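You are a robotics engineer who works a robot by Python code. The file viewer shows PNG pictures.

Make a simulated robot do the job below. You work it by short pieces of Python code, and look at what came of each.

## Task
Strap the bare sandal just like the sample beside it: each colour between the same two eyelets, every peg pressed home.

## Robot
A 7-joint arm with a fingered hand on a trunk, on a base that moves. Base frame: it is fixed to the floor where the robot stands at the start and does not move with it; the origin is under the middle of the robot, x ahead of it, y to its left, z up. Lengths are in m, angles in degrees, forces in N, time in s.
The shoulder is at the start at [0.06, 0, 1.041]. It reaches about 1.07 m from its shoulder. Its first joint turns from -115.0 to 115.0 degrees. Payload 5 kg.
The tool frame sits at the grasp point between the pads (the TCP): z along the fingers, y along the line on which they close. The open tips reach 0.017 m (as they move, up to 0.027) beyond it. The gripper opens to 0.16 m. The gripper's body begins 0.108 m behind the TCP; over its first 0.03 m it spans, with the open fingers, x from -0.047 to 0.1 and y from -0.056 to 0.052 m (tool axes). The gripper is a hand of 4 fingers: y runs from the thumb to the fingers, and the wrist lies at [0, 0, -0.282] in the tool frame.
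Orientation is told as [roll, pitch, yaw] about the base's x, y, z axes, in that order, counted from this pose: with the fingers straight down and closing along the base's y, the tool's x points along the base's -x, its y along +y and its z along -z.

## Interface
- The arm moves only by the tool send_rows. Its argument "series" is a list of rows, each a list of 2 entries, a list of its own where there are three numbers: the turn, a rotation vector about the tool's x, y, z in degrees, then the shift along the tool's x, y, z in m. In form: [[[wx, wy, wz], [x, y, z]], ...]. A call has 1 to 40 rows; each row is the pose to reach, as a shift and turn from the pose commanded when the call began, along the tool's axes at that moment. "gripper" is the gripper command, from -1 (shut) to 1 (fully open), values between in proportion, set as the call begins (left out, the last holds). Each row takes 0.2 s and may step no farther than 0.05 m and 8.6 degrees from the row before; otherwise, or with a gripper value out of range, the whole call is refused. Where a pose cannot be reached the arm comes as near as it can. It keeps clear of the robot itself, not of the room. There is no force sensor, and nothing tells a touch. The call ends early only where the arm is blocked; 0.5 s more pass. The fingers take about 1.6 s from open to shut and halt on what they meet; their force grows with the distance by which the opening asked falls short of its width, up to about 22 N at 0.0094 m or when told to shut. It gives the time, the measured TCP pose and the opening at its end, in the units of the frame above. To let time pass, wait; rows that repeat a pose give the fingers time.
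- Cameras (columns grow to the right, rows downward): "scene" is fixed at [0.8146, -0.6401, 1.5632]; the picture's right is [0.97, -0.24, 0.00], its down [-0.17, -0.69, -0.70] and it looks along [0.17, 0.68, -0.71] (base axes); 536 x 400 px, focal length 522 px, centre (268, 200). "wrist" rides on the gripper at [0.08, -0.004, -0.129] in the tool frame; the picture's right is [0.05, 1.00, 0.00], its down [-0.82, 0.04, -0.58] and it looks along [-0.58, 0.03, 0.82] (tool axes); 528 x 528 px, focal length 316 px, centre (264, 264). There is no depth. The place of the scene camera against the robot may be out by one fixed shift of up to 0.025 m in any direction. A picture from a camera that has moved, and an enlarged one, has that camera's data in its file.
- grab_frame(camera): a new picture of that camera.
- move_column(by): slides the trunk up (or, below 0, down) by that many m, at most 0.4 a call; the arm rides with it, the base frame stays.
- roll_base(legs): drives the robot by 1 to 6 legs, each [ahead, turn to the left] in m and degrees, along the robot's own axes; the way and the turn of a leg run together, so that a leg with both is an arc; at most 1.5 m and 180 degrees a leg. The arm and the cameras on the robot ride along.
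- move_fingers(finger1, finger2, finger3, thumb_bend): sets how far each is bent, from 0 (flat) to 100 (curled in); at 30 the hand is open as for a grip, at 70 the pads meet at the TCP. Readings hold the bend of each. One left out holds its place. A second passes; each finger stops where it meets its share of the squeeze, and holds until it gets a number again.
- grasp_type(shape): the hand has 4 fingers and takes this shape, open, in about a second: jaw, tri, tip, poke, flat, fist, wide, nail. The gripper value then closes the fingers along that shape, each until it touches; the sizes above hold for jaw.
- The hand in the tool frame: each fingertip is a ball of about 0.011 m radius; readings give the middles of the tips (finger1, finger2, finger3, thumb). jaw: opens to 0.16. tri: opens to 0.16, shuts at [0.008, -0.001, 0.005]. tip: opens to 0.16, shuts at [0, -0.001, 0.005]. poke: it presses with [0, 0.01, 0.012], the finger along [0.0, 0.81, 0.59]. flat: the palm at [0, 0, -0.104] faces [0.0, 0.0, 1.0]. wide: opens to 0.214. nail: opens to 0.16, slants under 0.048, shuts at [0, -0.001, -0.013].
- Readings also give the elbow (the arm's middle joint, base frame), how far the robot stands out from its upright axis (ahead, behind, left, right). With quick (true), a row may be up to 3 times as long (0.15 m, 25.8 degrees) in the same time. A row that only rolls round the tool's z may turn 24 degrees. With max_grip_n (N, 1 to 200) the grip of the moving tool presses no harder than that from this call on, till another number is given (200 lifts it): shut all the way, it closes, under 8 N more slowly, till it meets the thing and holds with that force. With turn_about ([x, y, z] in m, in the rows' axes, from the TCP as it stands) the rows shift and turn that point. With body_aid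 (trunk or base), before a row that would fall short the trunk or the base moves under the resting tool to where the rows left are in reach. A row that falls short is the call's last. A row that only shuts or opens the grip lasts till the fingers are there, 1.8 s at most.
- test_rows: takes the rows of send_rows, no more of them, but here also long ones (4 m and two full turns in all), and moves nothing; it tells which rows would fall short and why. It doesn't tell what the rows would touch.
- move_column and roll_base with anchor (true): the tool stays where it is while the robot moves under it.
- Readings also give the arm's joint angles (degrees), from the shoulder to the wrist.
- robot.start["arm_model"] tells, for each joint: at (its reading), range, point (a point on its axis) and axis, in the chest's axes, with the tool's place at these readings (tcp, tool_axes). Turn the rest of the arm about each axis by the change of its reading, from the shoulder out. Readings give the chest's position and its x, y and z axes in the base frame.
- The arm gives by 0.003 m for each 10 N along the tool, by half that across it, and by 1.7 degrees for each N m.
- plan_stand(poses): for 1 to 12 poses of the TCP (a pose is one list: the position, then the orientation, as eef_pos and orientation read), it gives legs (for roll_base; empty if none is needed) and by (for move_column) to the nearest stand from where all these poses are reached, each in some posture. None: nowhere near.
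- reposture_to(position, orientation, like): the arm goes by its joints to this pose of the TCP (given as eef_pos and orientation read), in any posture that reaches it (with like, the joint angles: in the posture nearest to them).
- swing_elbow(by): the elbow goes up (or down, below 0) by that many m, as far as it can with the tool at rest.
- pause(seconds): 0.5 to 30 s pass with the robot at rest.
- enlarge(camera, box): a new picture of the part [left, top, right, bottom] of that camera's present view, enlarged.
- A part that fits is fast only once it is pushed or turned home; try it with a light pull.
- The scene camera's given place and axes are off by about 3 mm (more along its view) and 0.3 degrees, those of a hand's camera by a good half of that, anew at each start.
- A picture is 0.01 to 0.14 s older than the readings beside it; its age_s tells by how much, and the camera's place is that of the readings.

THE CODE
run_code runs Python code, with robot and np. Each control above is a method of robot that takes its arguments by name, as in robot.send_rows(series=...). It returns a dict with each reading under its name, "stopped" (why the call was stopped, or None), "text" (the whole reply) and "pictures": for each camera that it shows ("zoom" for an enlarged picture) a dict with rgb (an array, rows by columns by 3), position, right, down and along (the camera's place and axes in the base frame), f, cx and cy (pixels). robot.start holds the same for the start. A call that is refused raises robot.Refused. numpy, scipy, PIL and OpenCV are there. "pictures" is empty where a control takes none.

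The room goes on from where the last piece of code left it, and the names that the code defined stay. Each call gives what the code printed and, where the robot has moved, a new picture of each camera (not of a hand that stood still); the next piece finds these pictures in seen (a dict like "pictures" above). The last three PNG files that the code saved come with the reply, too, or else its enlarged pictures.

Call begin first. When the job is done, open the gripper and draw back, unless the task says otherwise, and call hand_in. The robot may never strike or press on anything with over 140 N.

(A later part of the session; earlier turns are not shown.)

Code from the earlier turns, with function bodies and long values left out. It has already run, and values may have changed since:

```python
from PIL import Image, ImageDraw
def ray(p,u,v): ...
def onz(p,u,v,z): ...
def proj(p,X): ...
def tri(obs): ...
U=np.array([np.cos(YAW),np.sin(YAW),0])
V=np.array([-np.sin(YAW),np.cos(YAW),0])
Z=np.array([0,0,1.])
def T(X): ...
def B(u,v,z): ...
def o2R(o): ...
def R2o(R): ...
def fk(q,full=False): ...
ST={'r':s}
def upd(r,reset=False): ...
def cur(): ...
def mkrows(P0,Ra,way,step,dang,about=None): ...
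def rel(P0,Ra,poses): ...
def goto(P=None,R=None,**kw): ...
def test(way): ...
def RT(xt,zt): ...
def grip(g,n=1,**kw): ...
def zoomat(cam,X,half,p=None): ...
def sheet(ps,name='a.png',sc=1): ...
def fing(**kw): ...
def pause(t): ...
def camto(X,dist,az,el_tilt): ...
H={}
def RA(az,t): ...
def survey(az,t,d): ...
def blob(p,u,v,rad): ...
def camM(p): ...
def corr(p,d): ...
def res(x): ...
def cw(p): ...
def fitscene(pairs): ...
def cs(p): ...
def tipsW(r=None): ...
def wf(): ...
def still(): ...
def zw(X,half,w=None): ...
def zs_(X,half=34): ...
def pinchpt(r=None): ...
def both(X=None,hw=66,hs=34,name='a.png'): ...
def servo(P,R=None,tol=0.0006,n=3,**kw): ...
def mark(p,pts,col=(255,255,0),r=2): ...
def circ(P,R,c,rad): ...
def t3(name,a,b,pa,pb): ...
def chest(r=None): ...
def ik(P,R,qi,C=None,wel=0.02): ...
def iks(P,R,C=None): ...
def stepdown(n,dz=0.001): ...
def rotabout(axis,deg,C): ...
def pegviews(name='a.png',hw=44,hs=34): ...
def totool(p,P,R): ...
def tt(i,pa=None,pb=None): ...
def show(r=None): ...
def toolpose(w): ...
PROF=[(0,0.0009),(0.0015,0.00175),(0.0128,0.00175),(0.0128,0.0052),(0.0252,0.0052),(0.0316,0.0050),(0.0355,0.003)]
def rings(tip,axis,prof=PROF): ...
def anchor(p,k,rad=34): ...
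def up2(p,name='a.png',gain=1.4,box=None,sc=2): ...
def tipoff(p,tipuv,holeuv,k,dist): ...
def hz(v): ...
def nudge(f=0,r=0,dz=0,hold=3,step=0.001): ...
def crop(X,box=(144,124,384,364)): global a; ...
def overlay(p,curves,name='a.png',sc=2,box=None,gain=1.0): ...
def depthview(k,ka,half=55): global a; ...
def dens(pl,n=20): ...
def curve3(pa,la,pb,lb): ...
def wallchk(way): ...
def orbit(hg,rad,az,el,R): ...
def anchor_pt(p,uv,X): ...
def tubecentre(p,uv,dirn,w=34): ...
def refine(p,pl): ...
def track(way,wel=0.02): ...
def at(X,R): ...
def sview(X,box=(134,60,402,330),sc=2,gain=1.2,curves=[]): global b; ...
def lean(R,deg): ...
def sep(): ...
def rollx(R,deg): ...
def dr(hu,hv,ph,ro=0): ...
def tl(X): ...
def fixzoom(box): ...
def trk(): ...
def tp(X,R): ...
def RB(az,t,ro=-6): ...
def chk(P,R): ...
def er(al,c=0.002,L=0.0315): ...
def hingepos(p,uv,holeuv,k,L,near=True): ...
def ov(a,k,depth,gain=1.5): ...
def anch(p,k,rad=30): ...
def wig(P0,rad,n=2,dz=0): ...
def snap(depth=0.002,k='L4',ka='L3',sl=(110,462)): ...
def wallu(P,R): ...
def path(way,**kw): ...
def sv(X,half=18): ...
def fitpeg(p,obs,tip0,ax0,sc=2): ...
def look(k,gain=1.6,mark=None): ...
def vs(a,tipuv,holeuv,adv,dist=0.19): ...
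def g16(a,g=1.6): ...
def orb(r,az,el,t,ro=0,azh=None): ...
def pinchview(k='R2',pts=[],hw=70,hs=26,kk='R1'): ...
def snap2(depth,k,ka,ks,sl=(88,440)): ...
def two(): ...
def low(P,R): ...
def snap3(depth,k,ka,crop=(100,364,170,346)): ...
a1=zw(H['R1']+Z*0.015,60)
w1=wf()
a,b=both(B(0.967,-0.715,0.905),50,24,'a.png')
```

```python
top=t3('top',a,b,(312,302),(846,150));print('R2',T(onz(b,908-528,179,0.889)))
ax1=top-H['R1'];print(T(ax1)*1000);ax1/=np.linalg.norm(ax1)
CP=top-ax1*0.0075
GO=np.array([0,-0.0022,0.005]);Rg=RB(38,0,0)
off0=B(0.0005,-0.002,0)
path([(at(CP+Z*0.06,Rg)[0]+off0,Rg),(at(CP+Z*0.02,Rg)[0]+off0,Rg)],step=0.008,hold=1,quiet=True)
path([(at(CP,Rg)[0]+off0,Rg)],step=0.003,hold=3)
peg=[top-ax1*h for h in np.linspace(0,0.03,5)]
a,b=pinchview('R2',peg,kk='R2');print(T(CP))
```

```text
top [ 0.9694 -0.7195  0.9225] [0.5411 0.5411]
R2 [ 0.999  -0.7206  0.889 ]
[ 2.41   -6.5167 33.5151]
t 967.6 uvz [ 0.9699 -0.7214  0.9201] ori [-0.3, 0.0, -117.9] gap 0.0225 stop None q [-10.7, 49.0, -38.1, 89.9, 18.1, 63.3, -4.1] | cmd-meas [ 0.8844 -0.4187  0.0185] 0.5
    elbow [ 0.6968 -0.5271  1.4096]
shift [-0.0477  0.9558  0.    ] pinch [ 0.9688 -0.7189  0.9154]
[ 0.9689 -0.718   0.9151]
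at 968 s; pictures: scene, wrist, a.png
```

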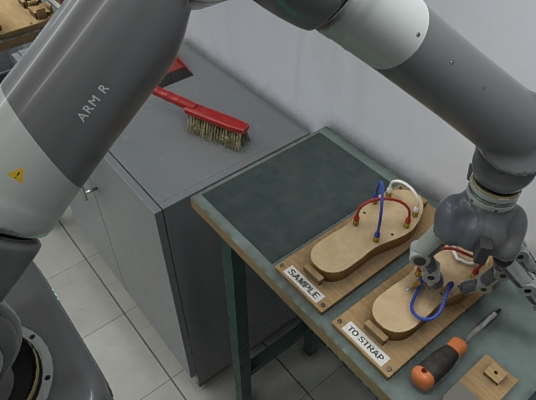

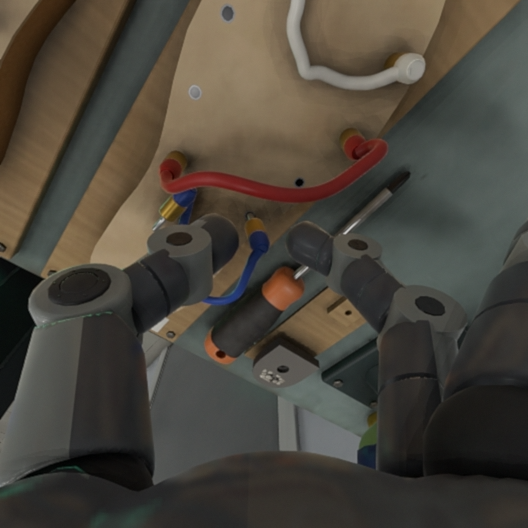

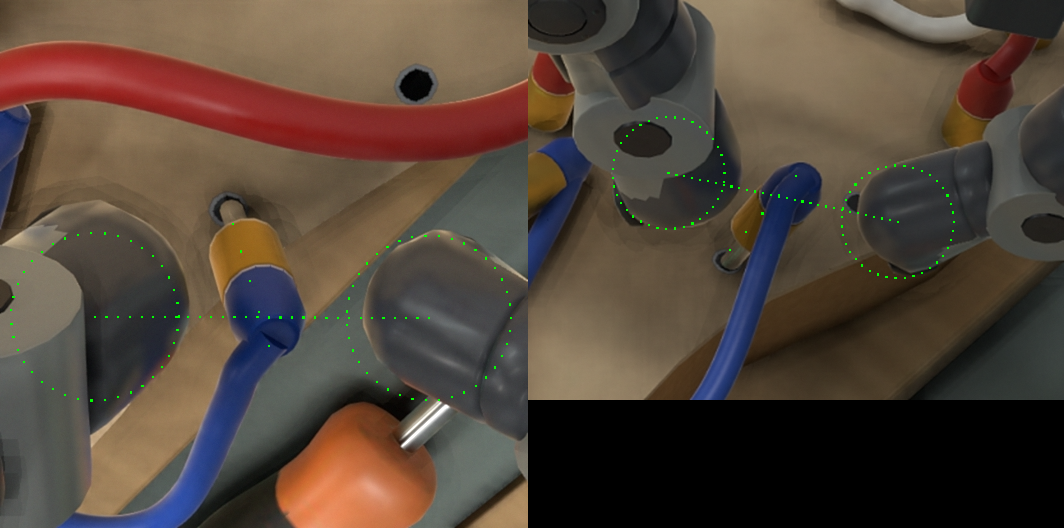

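```python
import inspect
show()
w=wf(); s=robot.grab_frame(camera='scene')['pictures']['scene']
a=zw(pinchpt(),66,w); b=zs_(B(1.01,-0.68,0.905),60)
sheet([g16(w,1.4),g16(a,1.5),b],'a.png')
Image.fromarray(s['rgb']).resize((1072,800),Image.LANCZOS).save('b.png')
```

```text
t 967.6 uvz [ 0.9699 -0.7214  0.9201] ori [-0.3, 0.0, -117.9] gap 0.0225 stop None q [-10.7, 49.0, -38.1, 89.9, 18.1, 63.3, -4.1] | cmd-meas [ 0.8844 -0.4187  0.0185] 0.5
    elbow [ 0.6968 -0.5271  1.4096]
at 968 s; pictures: a.png, b.png
```

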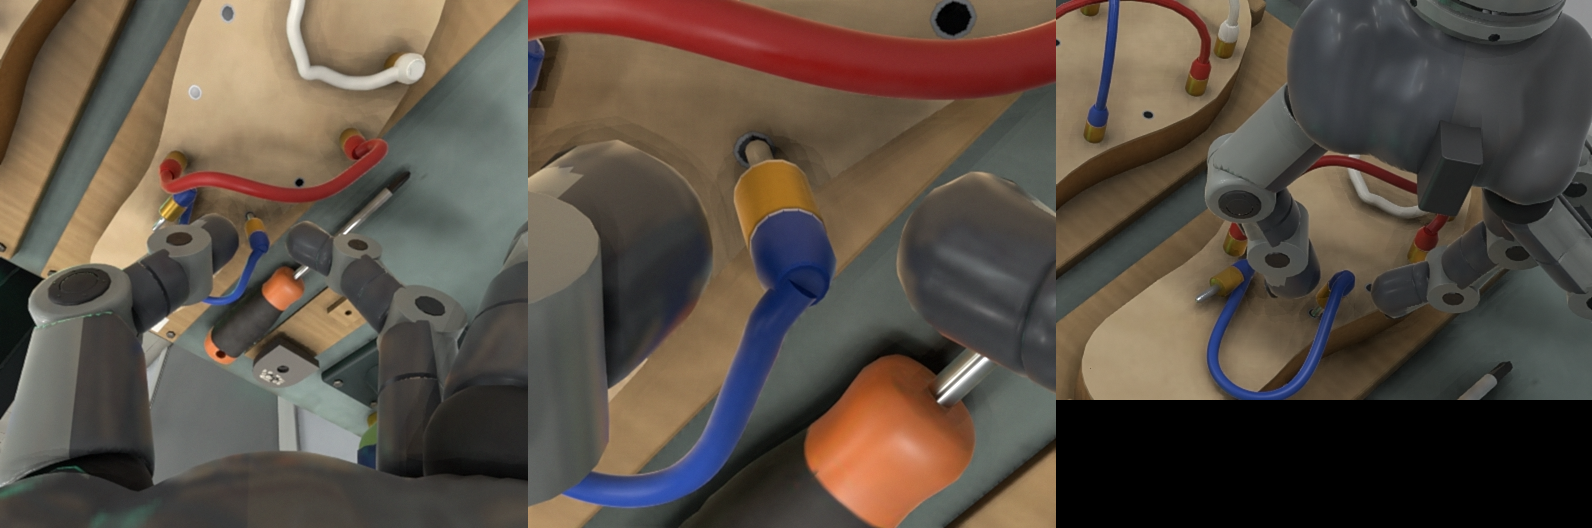

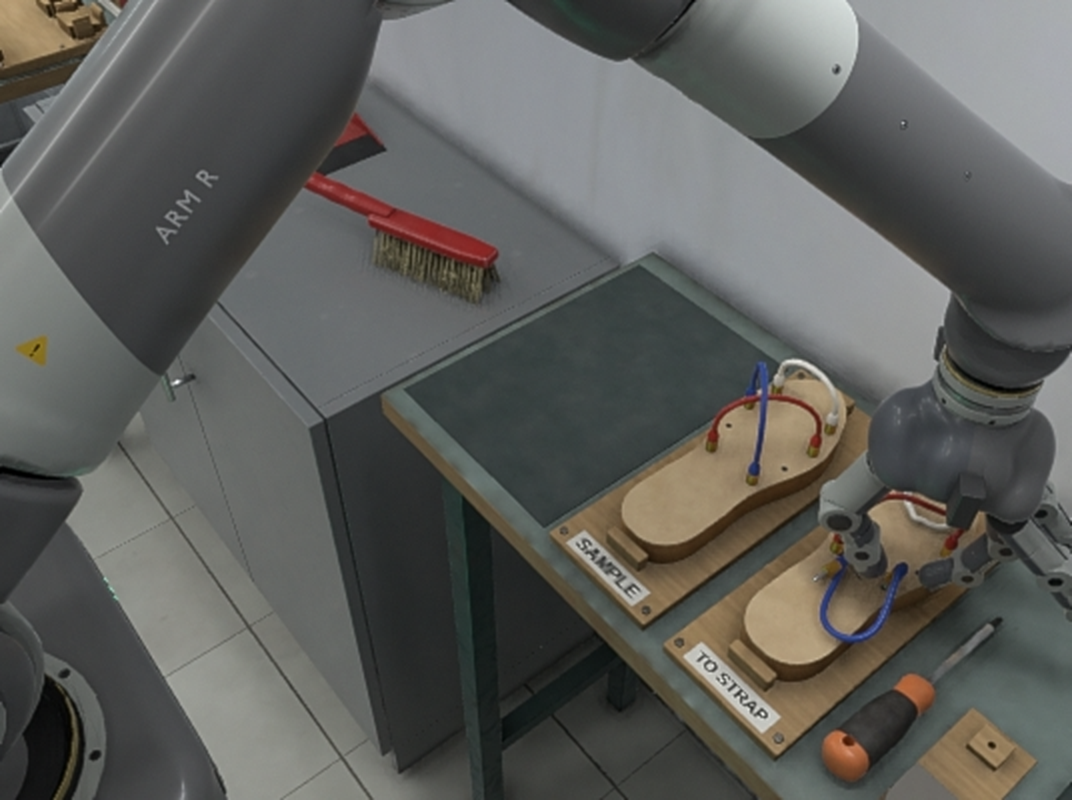

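```python
nudge(f=0.5,r=-1.2)
grip(-0.86,3,max_grip_n=8)
a,b=both(pinchpt(),66,30)
sheet([g16(a,1.5),b],'a.png')
print(T(pinchpt()))
```

```text
grip -0.86 gap 0.0119 bend [2.0, 67.0, 1.0, 67.0] tips [[0.0292, 0.1238, -0.0156], [0.0001, 0.0157, 0.0063], [-0.0299, 0.1247, -0.0146], [0.0005, -0.0193, 0.003]] None
[ 0.9689 -0.7185  0.917 ]
at 970 s; pictures: scene, wrist, a.png
```

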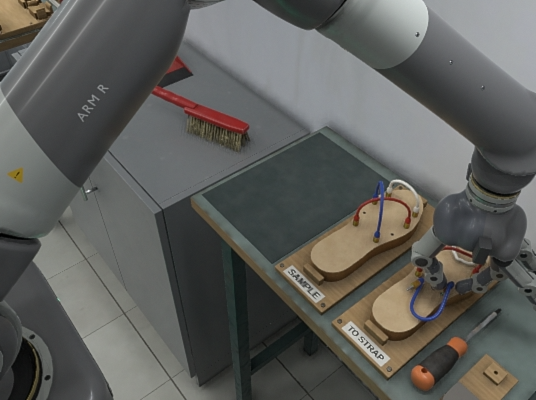

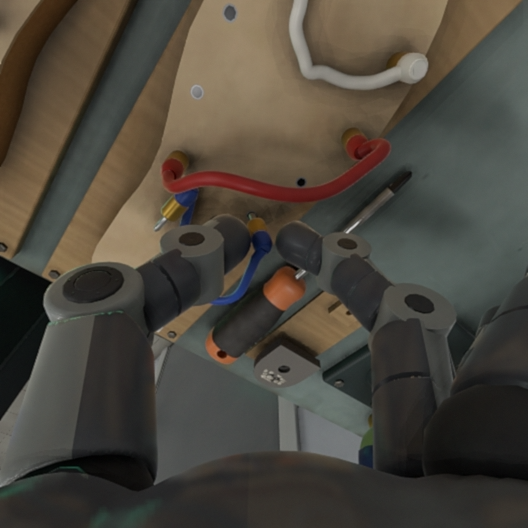

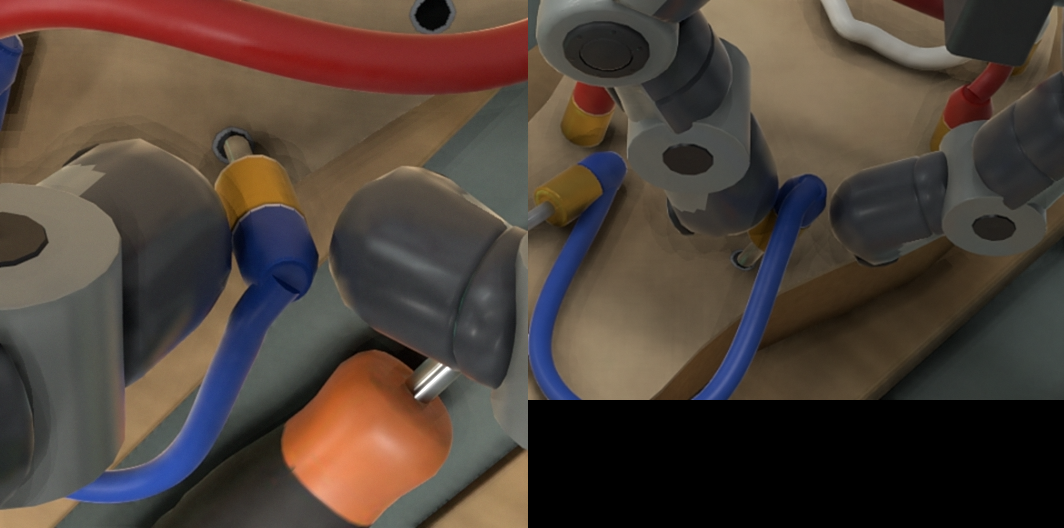

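```python
nudge(f=0.0,r=-2.0,dz=-0.5)
grip(-1,5,max_grip_n=8)
a,b=both(pinchpt(),66,30)
sheet([g16(a,1.5),b],'a.png')
print(T(pinchpt()),sep())
```

```text
grip -1 gap 0.0037 bend [24.0, 69.0, 23.0, 69.0] tips [[0.0295, 0.0978, 0.0036], [0.0002, 0.0125, 0.0069], [-0.0308, 0.0999, 0.0024], [-0.0005, -0.0154, 0.0035]] None
[ 0.9663 -0.7169  0.9139] 28.1
at 973 s; pictures: scene, wrist, a.png
```

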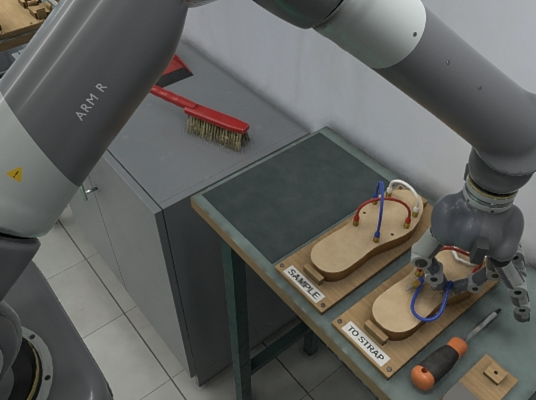

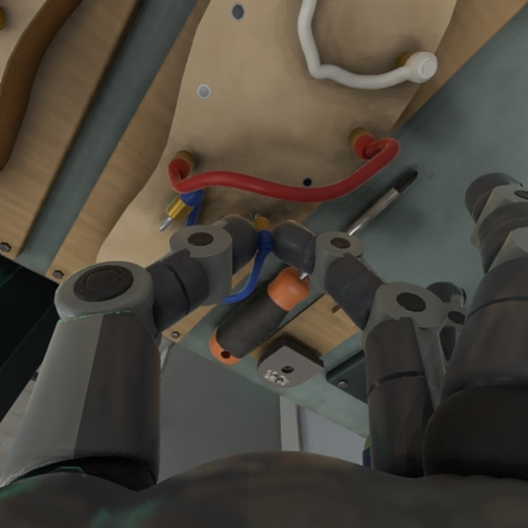

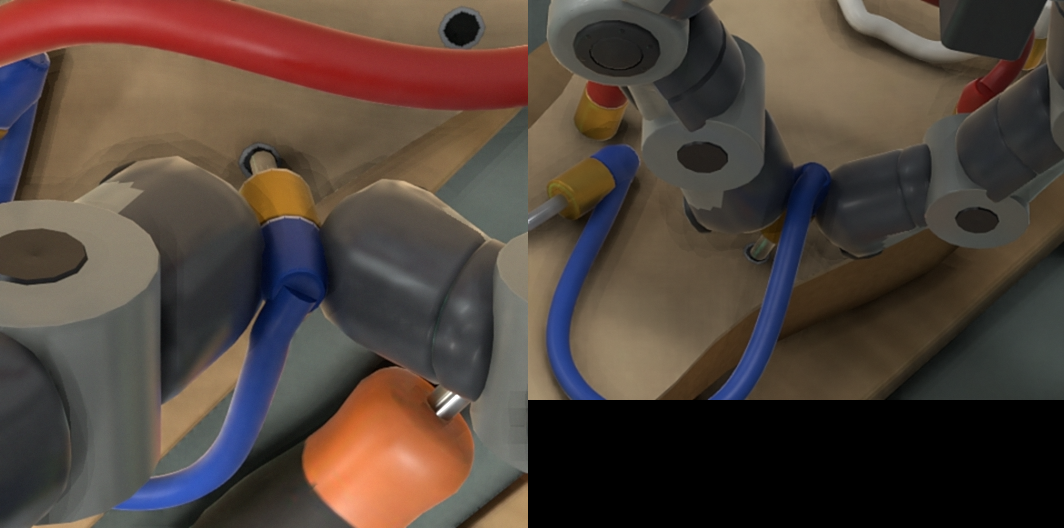

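```python
def anchpx(p,k,u,v):
    X=onz(p,u,v,H[k][2]);q=dict(p);q['position']=p['position']+H[k]-X;print('shift',(T(H[k]-X)*1000).round(1));return q
a1=anchpx(a,'R1',260,160);b1=anchpx(b,'R1',757-528,254)
Xt=t3('boottop',a1,b1,(297,283),(813,178))
ax=(Xt-H['R1']);print(T(ax)*1000,np.linalg.norm(ax), np.degrees(np.arccos(ax[2]/np.linalg.norm(ax))))
print(T(ST['R'][:,0]),T(ST['R'][:,1]))
print(PROF)
```

```text
shift [-0.3  2.   0. ]
shift [0.1 0.2 0. ]
boottop [ 0.97   -0.7171  0.9206] [0.1275 0.1275]
[ 2.9842 -4.1118 31.6455] 0.0320507022421576 9.120832497989966
[0.788  0.6157 0.    ] [ 0.6157 -0.788   0.    ]
[(0, 0.0009), (0.0015, 0.00175), (0.0128, 0.00175), (0.0128, 0.0052), (0.0252, 0.0052), (0.0316, 0.005), (0.0355, 0.003)]
at 973 s; pictures: none, as the robot has not moved
```

```python
print(T(RB(38,0,-8)[:,2]))
```

```text
[ 0.0857 -0.1097 -0.9903]
at 973 s; pictures: none, as the robot has not moved
```

```python
grip(-1,2,max_grip_n=22)
P1,R1_=rotabout(ST['R'][:,0],-8.5,H['R1'])
print(T(R1_[:,2]),T(P1))
goto(P1,R1_,step=0.002,dang=2,hold=3)
a,b=both(pinchpt()-Z*0.008,66,30)
sheet([g16(a,1.5),b],'a.png')
print(T(pinchpt()),sep())
```

```text
grip -1 gap 0.0037 bend [26.0, 69.0, 26.0, 69.0] tips [[0.03, 0.0959, 0.0041], [0.0, 0.0125, 0.0063], [-0.0296, 0.0958, 0.004], [0.0, -0.0137, 0.0046]] None
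[ 0.091  -0.1165 -0.989 ] [ 0.9664 -0.7153  0.9202]
t 975.6 uvz [ 0.9665 -0.7157  0.9214] ori [8.3, -0.1, -117.5] gap 0.0037 stop None q [-17.7, 45.7, -41.0, 98.8, 22.1, 49.0, 1.1] | cmd-meas [-0.1443  0.4294 -1.2238] 0.22
    elbow [ 0.6778 -0.4945  1.4282]
[ 0.9666 -0.7159  0.9159] 26.3
at 976 s; pictures: scene, wrist, a.png
```

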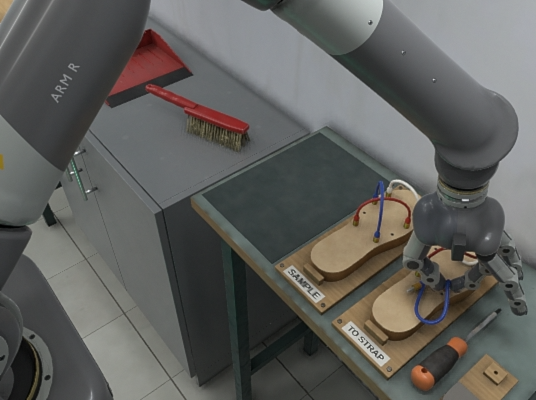

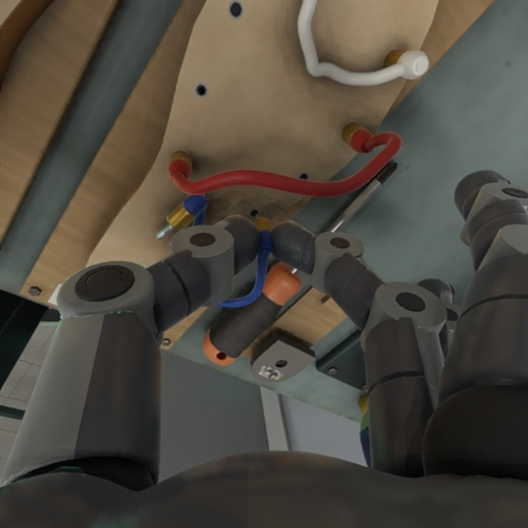

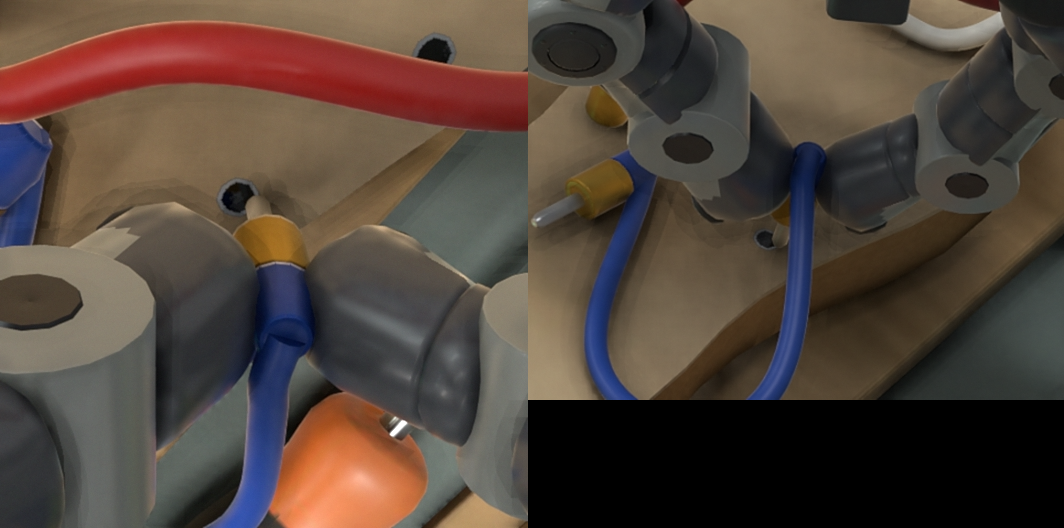

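```python
goto(ST['P']+Z*0.006,step=0.003,hold=3)
a=zw(pinchpt()-Z*0.008,44);b=zs_(pinchpt()-Z*0.008,22)
sheet([g16(a,1.5),b],'a.png')
print(T(pinchpt()),sep())
```

```text
t 976.7 uvz [ 0.9653 -0.7145  0.9255] ori [8.3, -0.1, -117.5] gap 0.0037 stop None q [-17.9, 45.4, -41.3, 98.7, 21.6, 49.6, 1.3] | cmd-meas [ 1.0629 -0.7801  0.6762] 0.22
    elbow [ 0.6776 -0.4945  1.4285]
[ 0.9654 -0.7147  0.92  ] 26.3
at 977 s; pictures: scene, wrist, a.png
```

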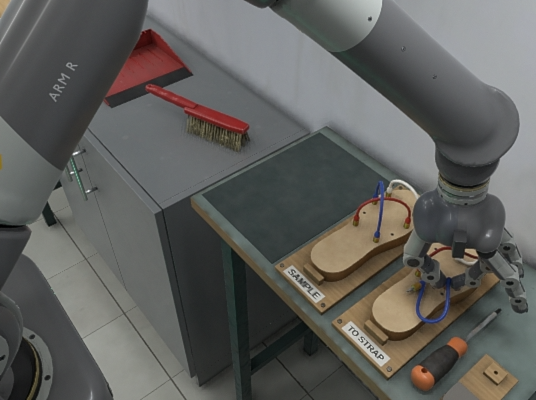

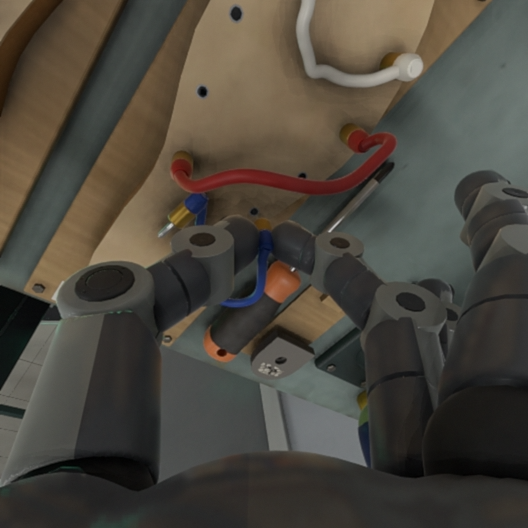

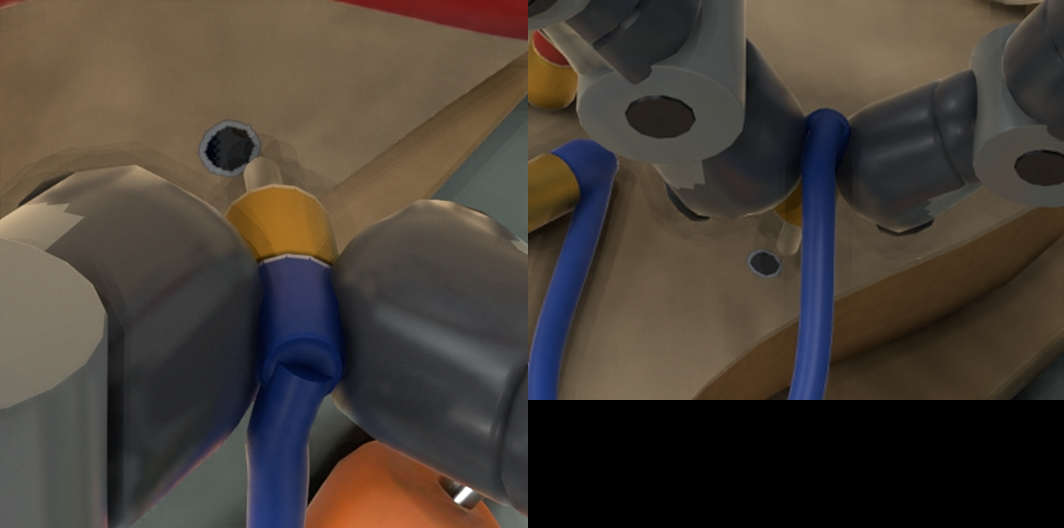

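```python
a1=anchpx(a,'R1',230,149);b1=anchpx(b,'R1',765-528,263)
sh=a1['position']-a['position']
Xtip=t3('tip',a1,b1,(258,165),(786,251));Xt=t3('top',a1,b1,(303,358),(827,122))
ax=Xt-Xtip;print(T(ax)*1000,np.linalg.norm(ax),np.degrees(np.arccos(ax[2]/np.linalg.norm(ax))))
Pm,Rm=cur()
PT=Rm.T@(Xtip-sh-Pm);AXT=Rm.T@ax/np.linalg.norm(ax);print(PT*1000,AXT)
# overlay model
def pegov(p,tip,axis,gain=1.5): return overlay(p,rings(tip,axis,PROF),name=None,sc=1,gain=gain)
axn=ax/np.linalg.norm(ax)
sheet([pegov(a1,Xtip,axn),pegov(b1,Xtip,axn,1.1)],'a.png')
```

```text
shift [1.8 1.8 0. ]
shift [-0.1 -0.   0. ]
tip [ 0.9687 -0.7147  0.893 ] [0.1712 0.1712]
top [ 0.9684 -0.7131  0.9282] [0.1055 0.1055]
[-0.2914  1.5196 35.1797] 0.03521374014215431 2.518355765619767
[ 0.1279 -2.2433 32.5409] [ 0.0183  0.1055 -0.9942]
at 977 s; pictures: a.png
```

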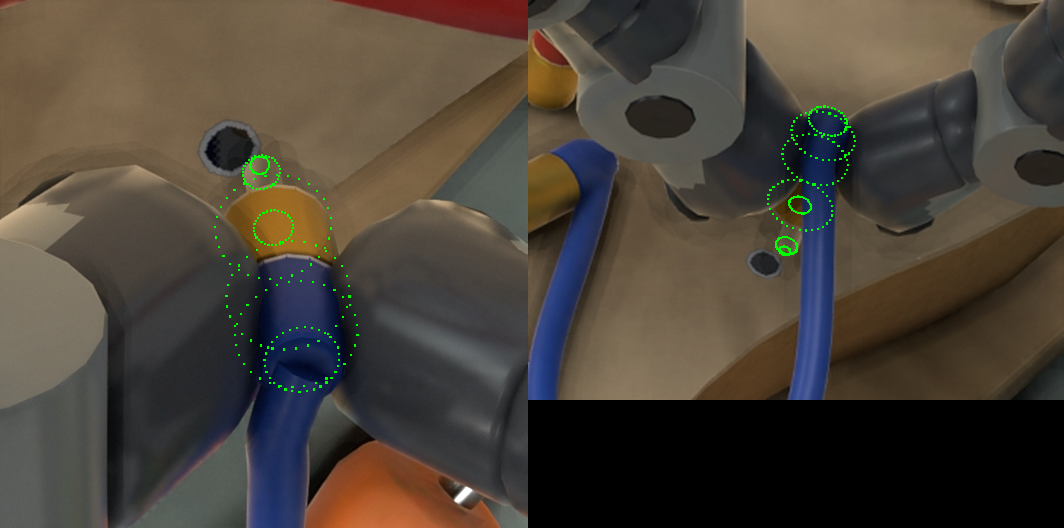

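```python
goto(ST['P']+Z*0.035,RB(38,0,-6),step=0.008,hold=2)
b0=zs_(B(0.97,-0.69,0.92),60)
goto(ST['P']+Z*0.035,step=0.008,hold=2)
b=zs_(B(0.97,-0.69,0.93),60)
sheet([b0,b],'a.png');print(sep())
```

```text
t 978.2 uvz [ 0.9647 -0.7151  0.9622] ori [5.7, -0.3, -117.4] gap 0.0037 stop None q [-18.0, 43.3, -43.4, 96.1, 17.7, 57.8, -0.7] | cmd-meas [ 1.6261 -0.2675 -1.0238] 0.44
    elbow [ 0.6659 -0.4984  1.4396]
t 980.0 uvz [ 0.9646 -0.7141  0.9951] ori [5.7, -0.3, -117.4] gap 0.0037 stop None q [-19.0, 40.7, -45.0, 95.1, 14.1, 61.7, -0.4] | cmd-meas [ 1.7494 -1.2029  1.0762] 0.44
    elbow [ 0.6536 -0.4976  1.4566]
26.3
at 981 s; pictures: scene, wrist, a.png
```

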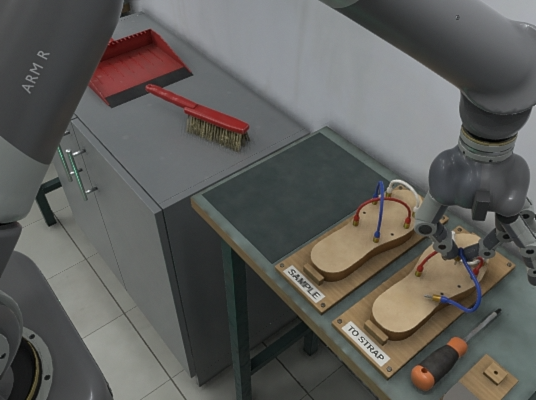

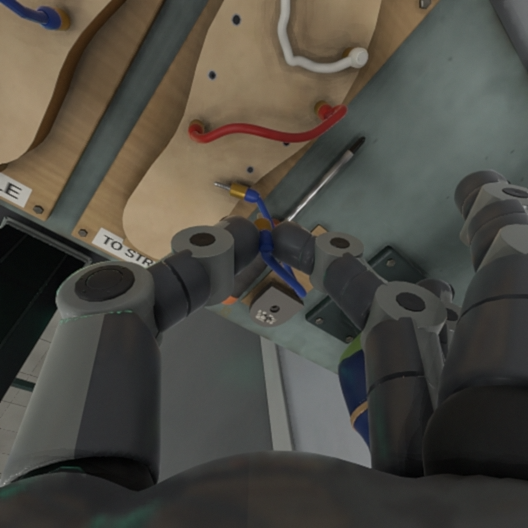

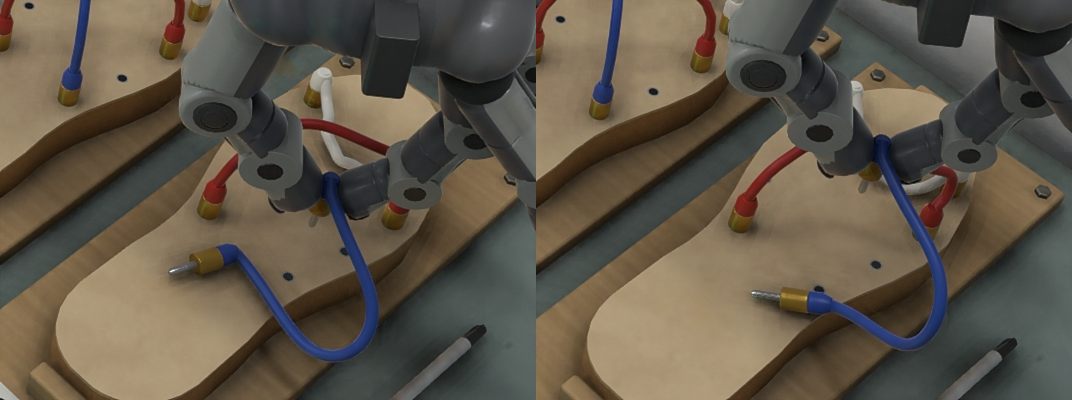

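```python
goto(ST['P']+Z*0.025,step=0.006,hold=2)
b0=zs_(B(0.96,-0.71,0.96),70)
goto(ST['P']+Z*0.025,step=0.006,hold=4)
b=zs_(B(0.96,-0.71,0.97),70)
sheet([b0,b],'a.png');print(sep())
```

```text
t 984.5 uvz [ 0.9654 -0.7136  1.0219] ori [5.8, -0.3, -117.4] gap 0.0037 stop None q [-19.7, 38.8, -46.1, 93.9, 11.3, 65.0, -0.2] | cmd-meas [ 0.9626 -1.7235 -0.7238] 0.37
    elbow [ 0.6435 -0.4985  1.4627]
t 986.6 uvz [ 0.9649 -0.7161  1.0455] ori [5.7, -0.3, -117.4] gap 0.0037 stop None q [-20.0, 37.2, -46.9, 92.5, 8.7, 68.1, -0.3] | cmd-meas [1.4534 0.8002 0.6762] 0.44
    elbow [ 0.6353 -0.4978  1.4687]
26.3
at 987 s; pictures: scene, wrist, a.png
```

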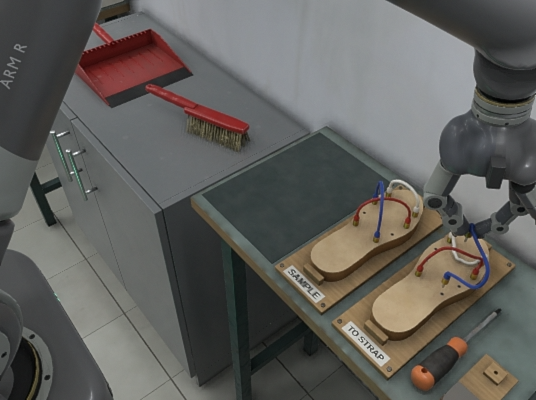

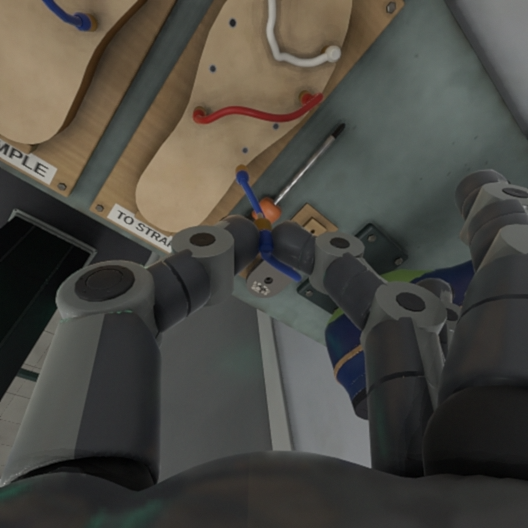

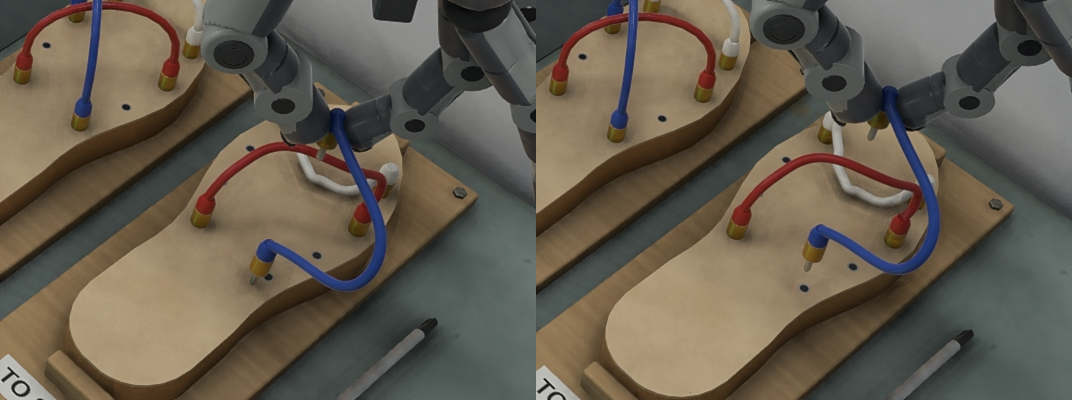

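```python
robot.pause(seconds=1.5)
w=wf();X=H['R1']+Z*0.025
a=zw(X,44,w);b=zs_(X,26)
sheet([g16(a,1.5),b],'a.png')
print(proj(a,H['R1']),proj(b,H['R1']),proj(a,H['R2']),proj(b,H['R2']))
```

```text
[255.2008 212.3649] [237.6261 276.459 ] [439.0817  69.3035] [368.4037 218.8572]
at 989 s; pictures: scene, wrist, a.png
```

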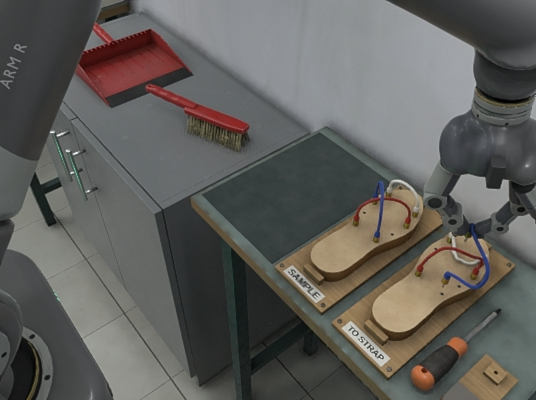

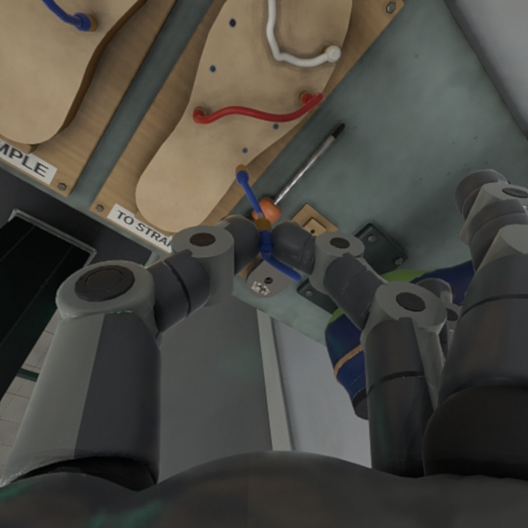

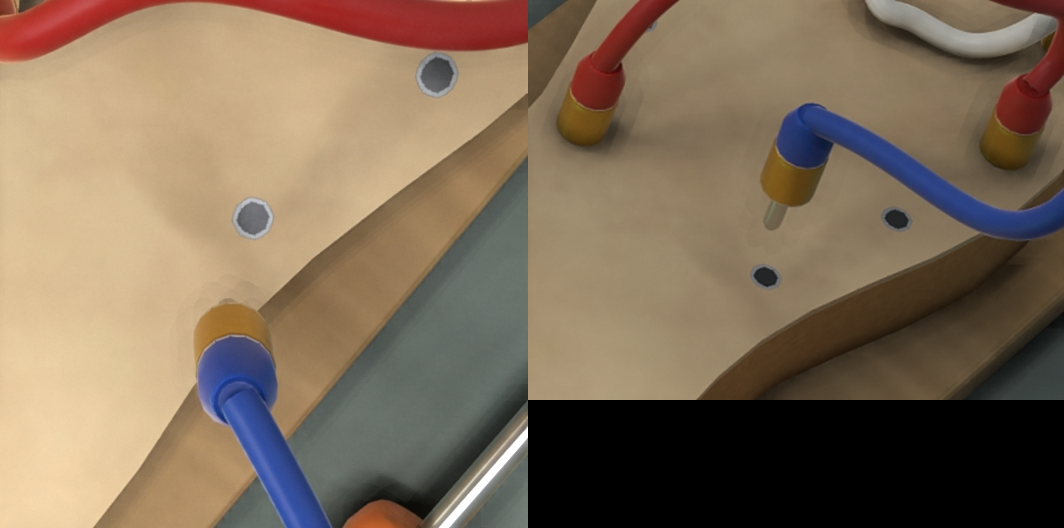

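```python
a1=anchpx(a,'R1',253,218);b1=anchpx(b,'R1',765-528,276.5)
X2=t3('tip2',a1,b1,(228,303),(771,226));X2t=t3('top2',a1,b1,(238,398),(811,113))
ax=X2t-X2;print(T(ax)*1000,np.linalg.norm(ax),np.degrees(np.arccos(ax[2]/np.linalg.norm(ax))))
print('tip-hole',T(X2-H['R1'])*1000,'tcp',T(cur()[0]))
```

```text
shift [ 0.8  0.3 -0. ]
shift [ 0.1 -0.1  0. ]
tip2 [ 0.9603 -0.7127  0.9121] [0.1995 0.1995]
top2 [ 0.9601 -0.7121  0.9483] [0.1837 0.1837]
[-0.2162  0.5657 36.223 ] 0.03622805703755162 0.9577794655647454
tip-hole [-6.7066  0.2708 23.1653] tcp [ 0.9649 -0.7161  1.0455]
at 989 s; pictures: none, as the robot has not moved
```

```python
goto(ST['P']+U*0.0067-V*0.0003-Z*0.019,step=0.002,hold=6)
robot.pause(seconds=1)
X=H['R1']+Z*0.015
a=zw(X,44);b=zs_(X,20)
sheet([g16(a,1.3),b],'a.png')
print(proj(a,H['R1']),proj(b,H['R1']),proj(a,H['R2']),proj(b,H['R2']))
```

```text
t 992.4 uvz [ 0.9716 -0.7154  1.0271] ori [5.7, -0.3, -117.4] gap 0.0037 stop None q [-19.1, 39.0, -45.7, 92.3, 10.5, 66.3, -0.1] | cmd-meas [ 1.4656 -0.1884  0.0762] 0.44
    elbow [ 0.6471 -0.4998  1.4636]
[258.0733 230.7624] [243.3878 259.8629] [451.6219  80.9509] [414.1812 184.6359]
at 993 s; pictures: scene, wrist, a.png
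```

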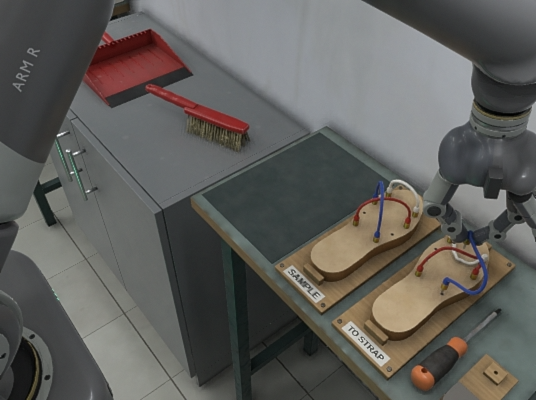

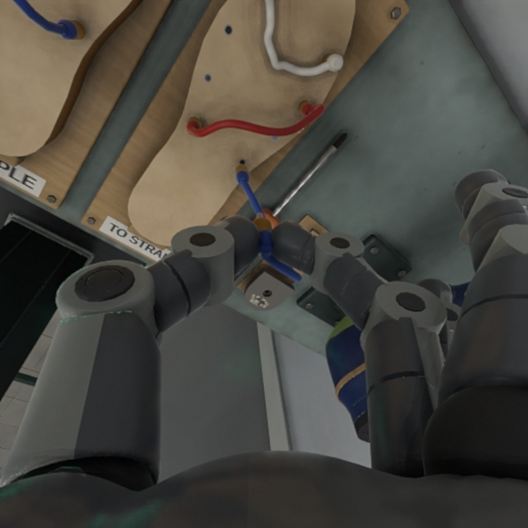

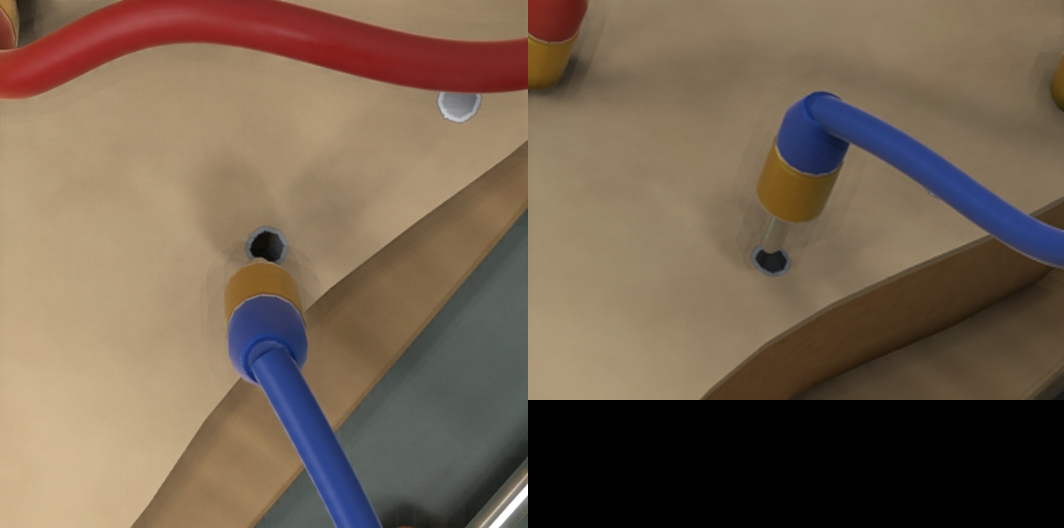

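```python
a1=anchpx(a,'R1',266.5,245.5);b1=anchpx(b,'R1',771.5-528,260.5)
X2=t3('tip2',a1,b1,(260,263),(771,248));X2t=t3('top2',a1,b1,(268,352),(822,103))
ax=X2t-X2;print(T(ax)*1000,np.linalg.norm(ax),np.degrees(np.arccos(ax[2]/np.linalg.norm(ax))))
print('tip-hole',T(X2-H['R1'])*1000,'tcp',T(cur()[0]))
```

```text
shift [0.9 2.2 0. ]
shift [0.1 0.1 0. ]
tip2 [ 0.9656 -0.7127  0.8934] [0.0003 0.0003]
top2 [ 0.9658 -0.7116  0.9292] [0.1631 0.1631]
[ 0.257   1.1022 35.8784] 0.03589626631611702 1.8066853169381356
tip-hole [-1.4727  0.2262  4.4221] tcp [ 0.9716 -0.7154  1.0271]
at 993 s; pictures: none, as the robot has not moved
```

```python
goto(ST['P']+U*0.0014-V*0.0002-Z*0.0025,step=0.001,hold=5)
X=H['R1']+Z*0.015
a=zw(X,44);b=zs_(X,20)
sheet([g16(a,1.3),b],'a.png')
```

```text
t 995.1 uvz [ 0.9724 -0.7146  1.0244] ori [5.7, -0.3, -117.4] gap 0.0037 stop None q [-19.0, 39.3, -45.6, 92.1, 10.6, 66.2, 0.0] | cmd-meas [ 2.0455 -1.2235  0.2762] 0.44
    elbow [ 0.6441 -0.4972  1.4631]
at 995 s; pictures: scene, wrist, a.png
```

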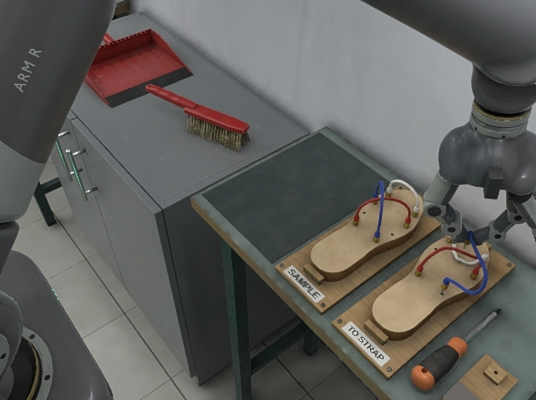

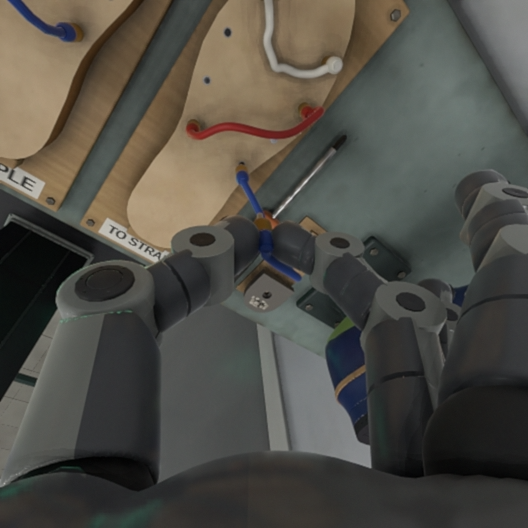

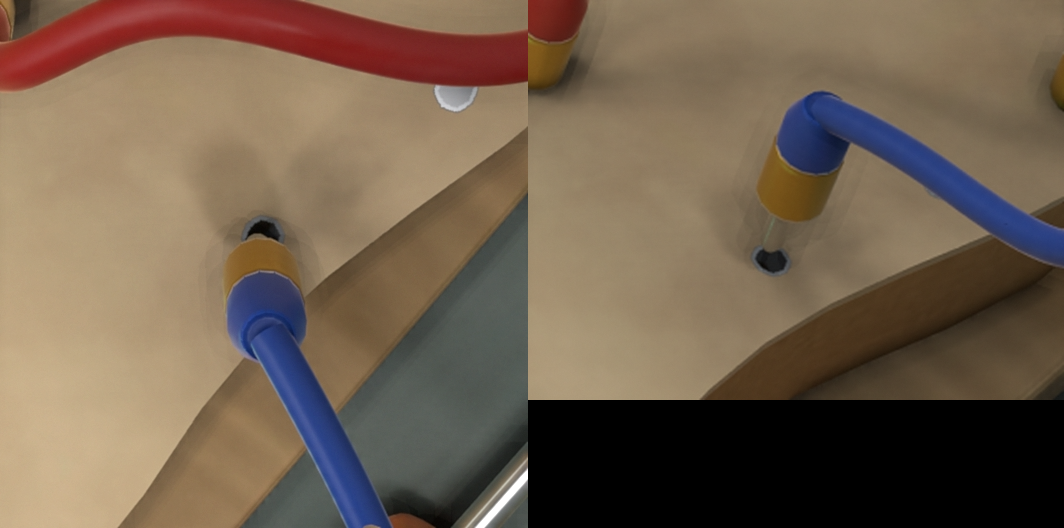

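```python
a1=anchpx(a,'R1',263,232.5);b1=anchpx(b,'R1',771.5-528,260.5)
X2=t3('tip2',a1,b1,(258,239),(771,247.5))
e=X2-H['R1'];print('tip-hole',T(e)*1000)
e[2]=0
goto(ST['P']-e-Z*0.001,step=0.001,hold=4)
X=H['R1']+Z*0.015
a=zw(X,44);b=zs_(X,20)
sheet([g16(a,1.3),b],'a.png')
```

```text
shift [-0.1  0.9  0. ]
shift [0.1 0.1 0. ]
tip2 [ 0.9666 -0.7123  0.892 ] [0.0191 0.0191]
tip-hole [-0.4284  0.6877  3.0936]
t 996.4 uvz [ 0.9747 -0.7156  1.0231] ori [5.7, -0.3, -117.4] gap 0.0037 stop None q [-18.7, 39.6, -45.4, 91.9, 10.8, 66.1, -0.1] | cmd-meas [ 0.199  -0.8745  0.5762] 0.44
    elbow [ 0.6467 -0.501   1.4622]
at 996 s; pictures: scene, wrist, a.png
```

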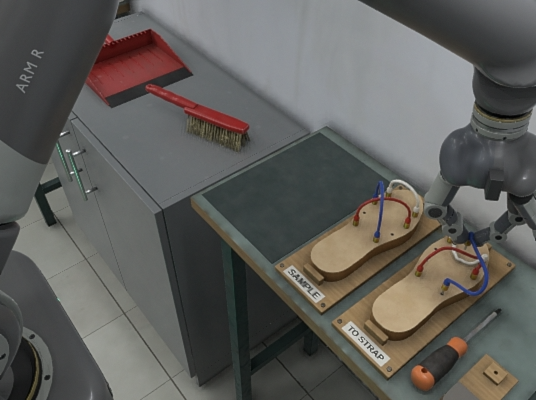

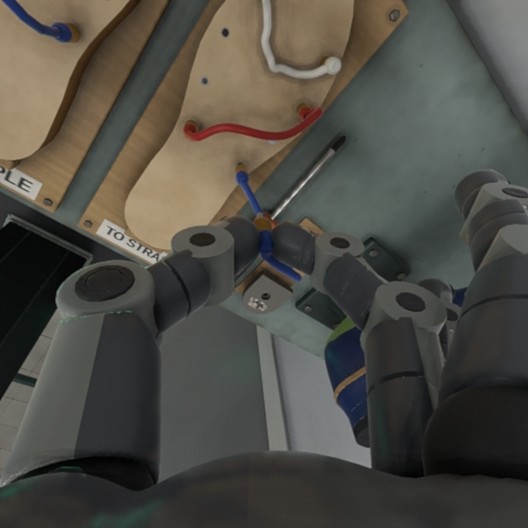

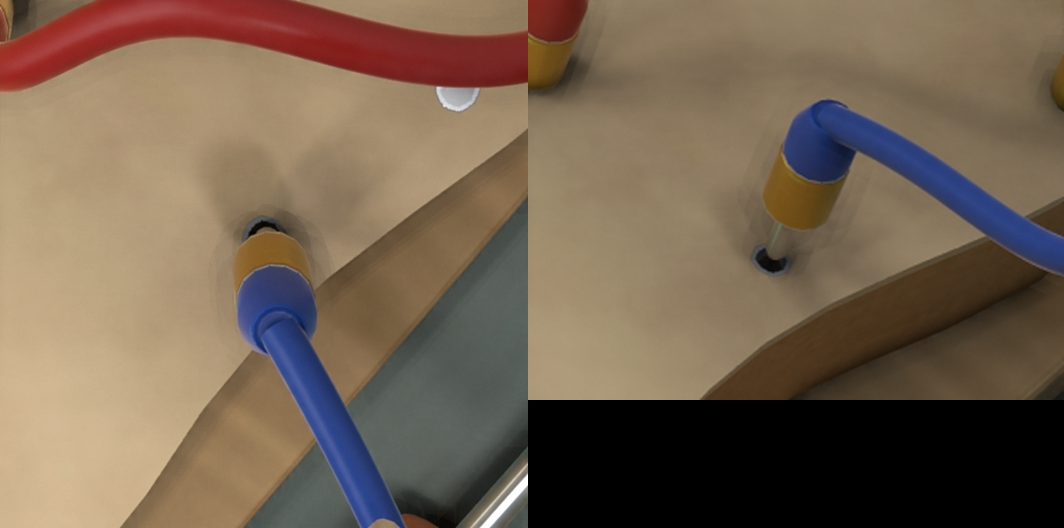

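```python
a1=anchpx(a,'R1',264,233);b1=anchpx(b,'R1',771.5-528,260.5)
X2=t3('tip2',a1,b1,(267,232),(776,255.5))
e=X2-H['R1'];print('tip-hole',T(e)*1000)
goto(ST['P']-U*0.0003-Z*0.005,step=0.001,hold=4)
X=H['R1']+Z*0.015
a=zw(X,44);b=zs_(X,20)
sheet([g16(a,1.3),b],'a.png')
```

```text
shift [0.4 0.7 0. ]
shift [0.1 0.1 0. ]
tip2 [ 0.9676 -0.713   0.8898] [0.0442 0.0442]
tip-hole [ 0.5997 -0.0669  0.8933]
t 998.5 uvz [ 0.9746 -0.7166  1.0186] ori [5.7, -0.3, -117.4] gap 0.0037 stop None q [-18.5, 39.9, -45.2, 92.0, 11.2, 65.6, -0.1] | cmd-meas [-0.0008  0.0689  0.0762] 0.44
    elbow [ 0.6514 -0.5003  1.458 ]
at 999 s; pictures: scene, wrist, a.png
```

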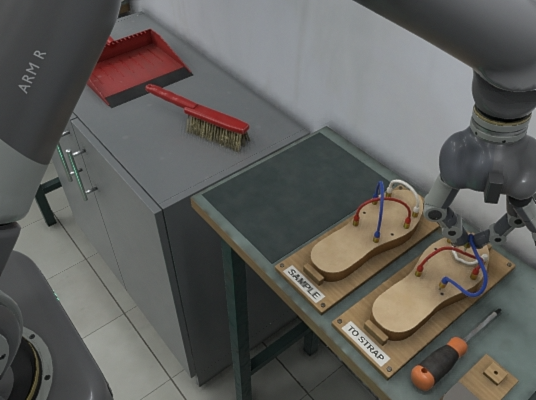

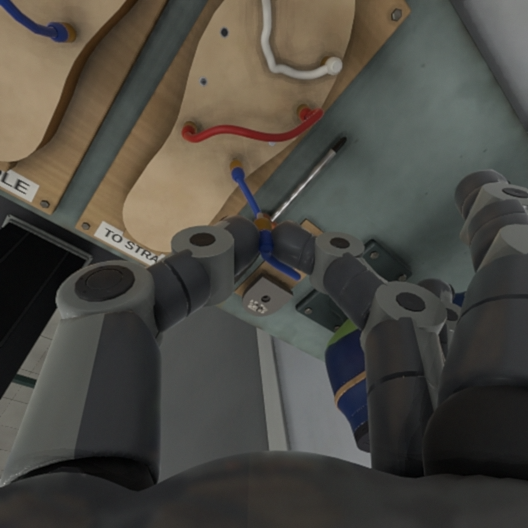

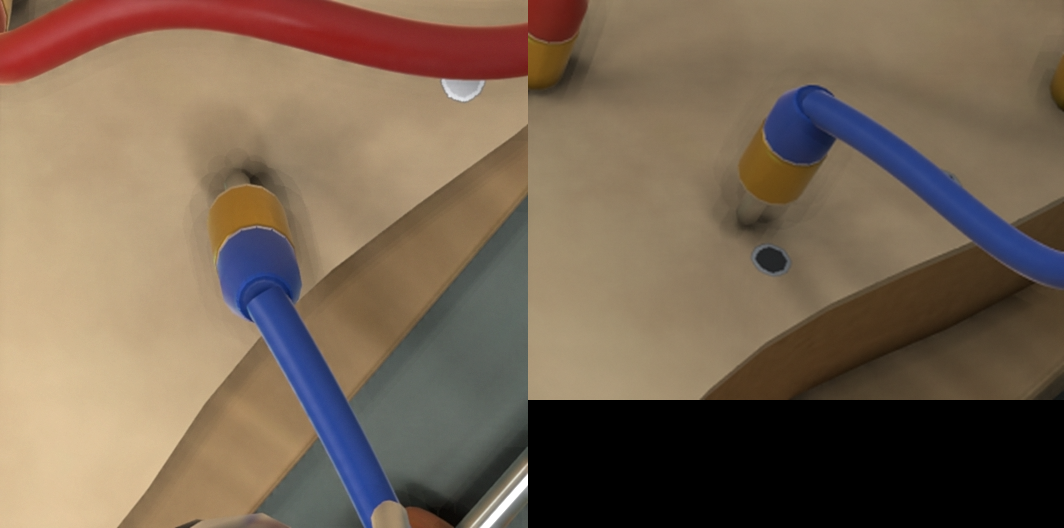

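```python
goto(ST['P']+Z*0.007,step=0.001,hold=4)
robot.pause(seconds=2)
X=H['R1']+Z*0.015
bs=[zs_(X,20) for i in range(2)]
a=zw(X,44)
sheet([g16(a,1.3)]+bs,'a.png');b=bs[-1]
```

```text
t 1001.0 uvz [ 0.9729 -0.7148  1.0249] ori [5.7, -0.3, -117.4] gap 0.0037 stop None q [-18.7, 39.5, -45.4, 91.8, 10.6, 66.2, 0.0] | cmd-meas [ 1.7189 -1.7039  0.7762] 0.44
    elbow [ 0.6469 -0.5004  1.4593]
at 1003 s; pictures: scene, wrist, a.png
```

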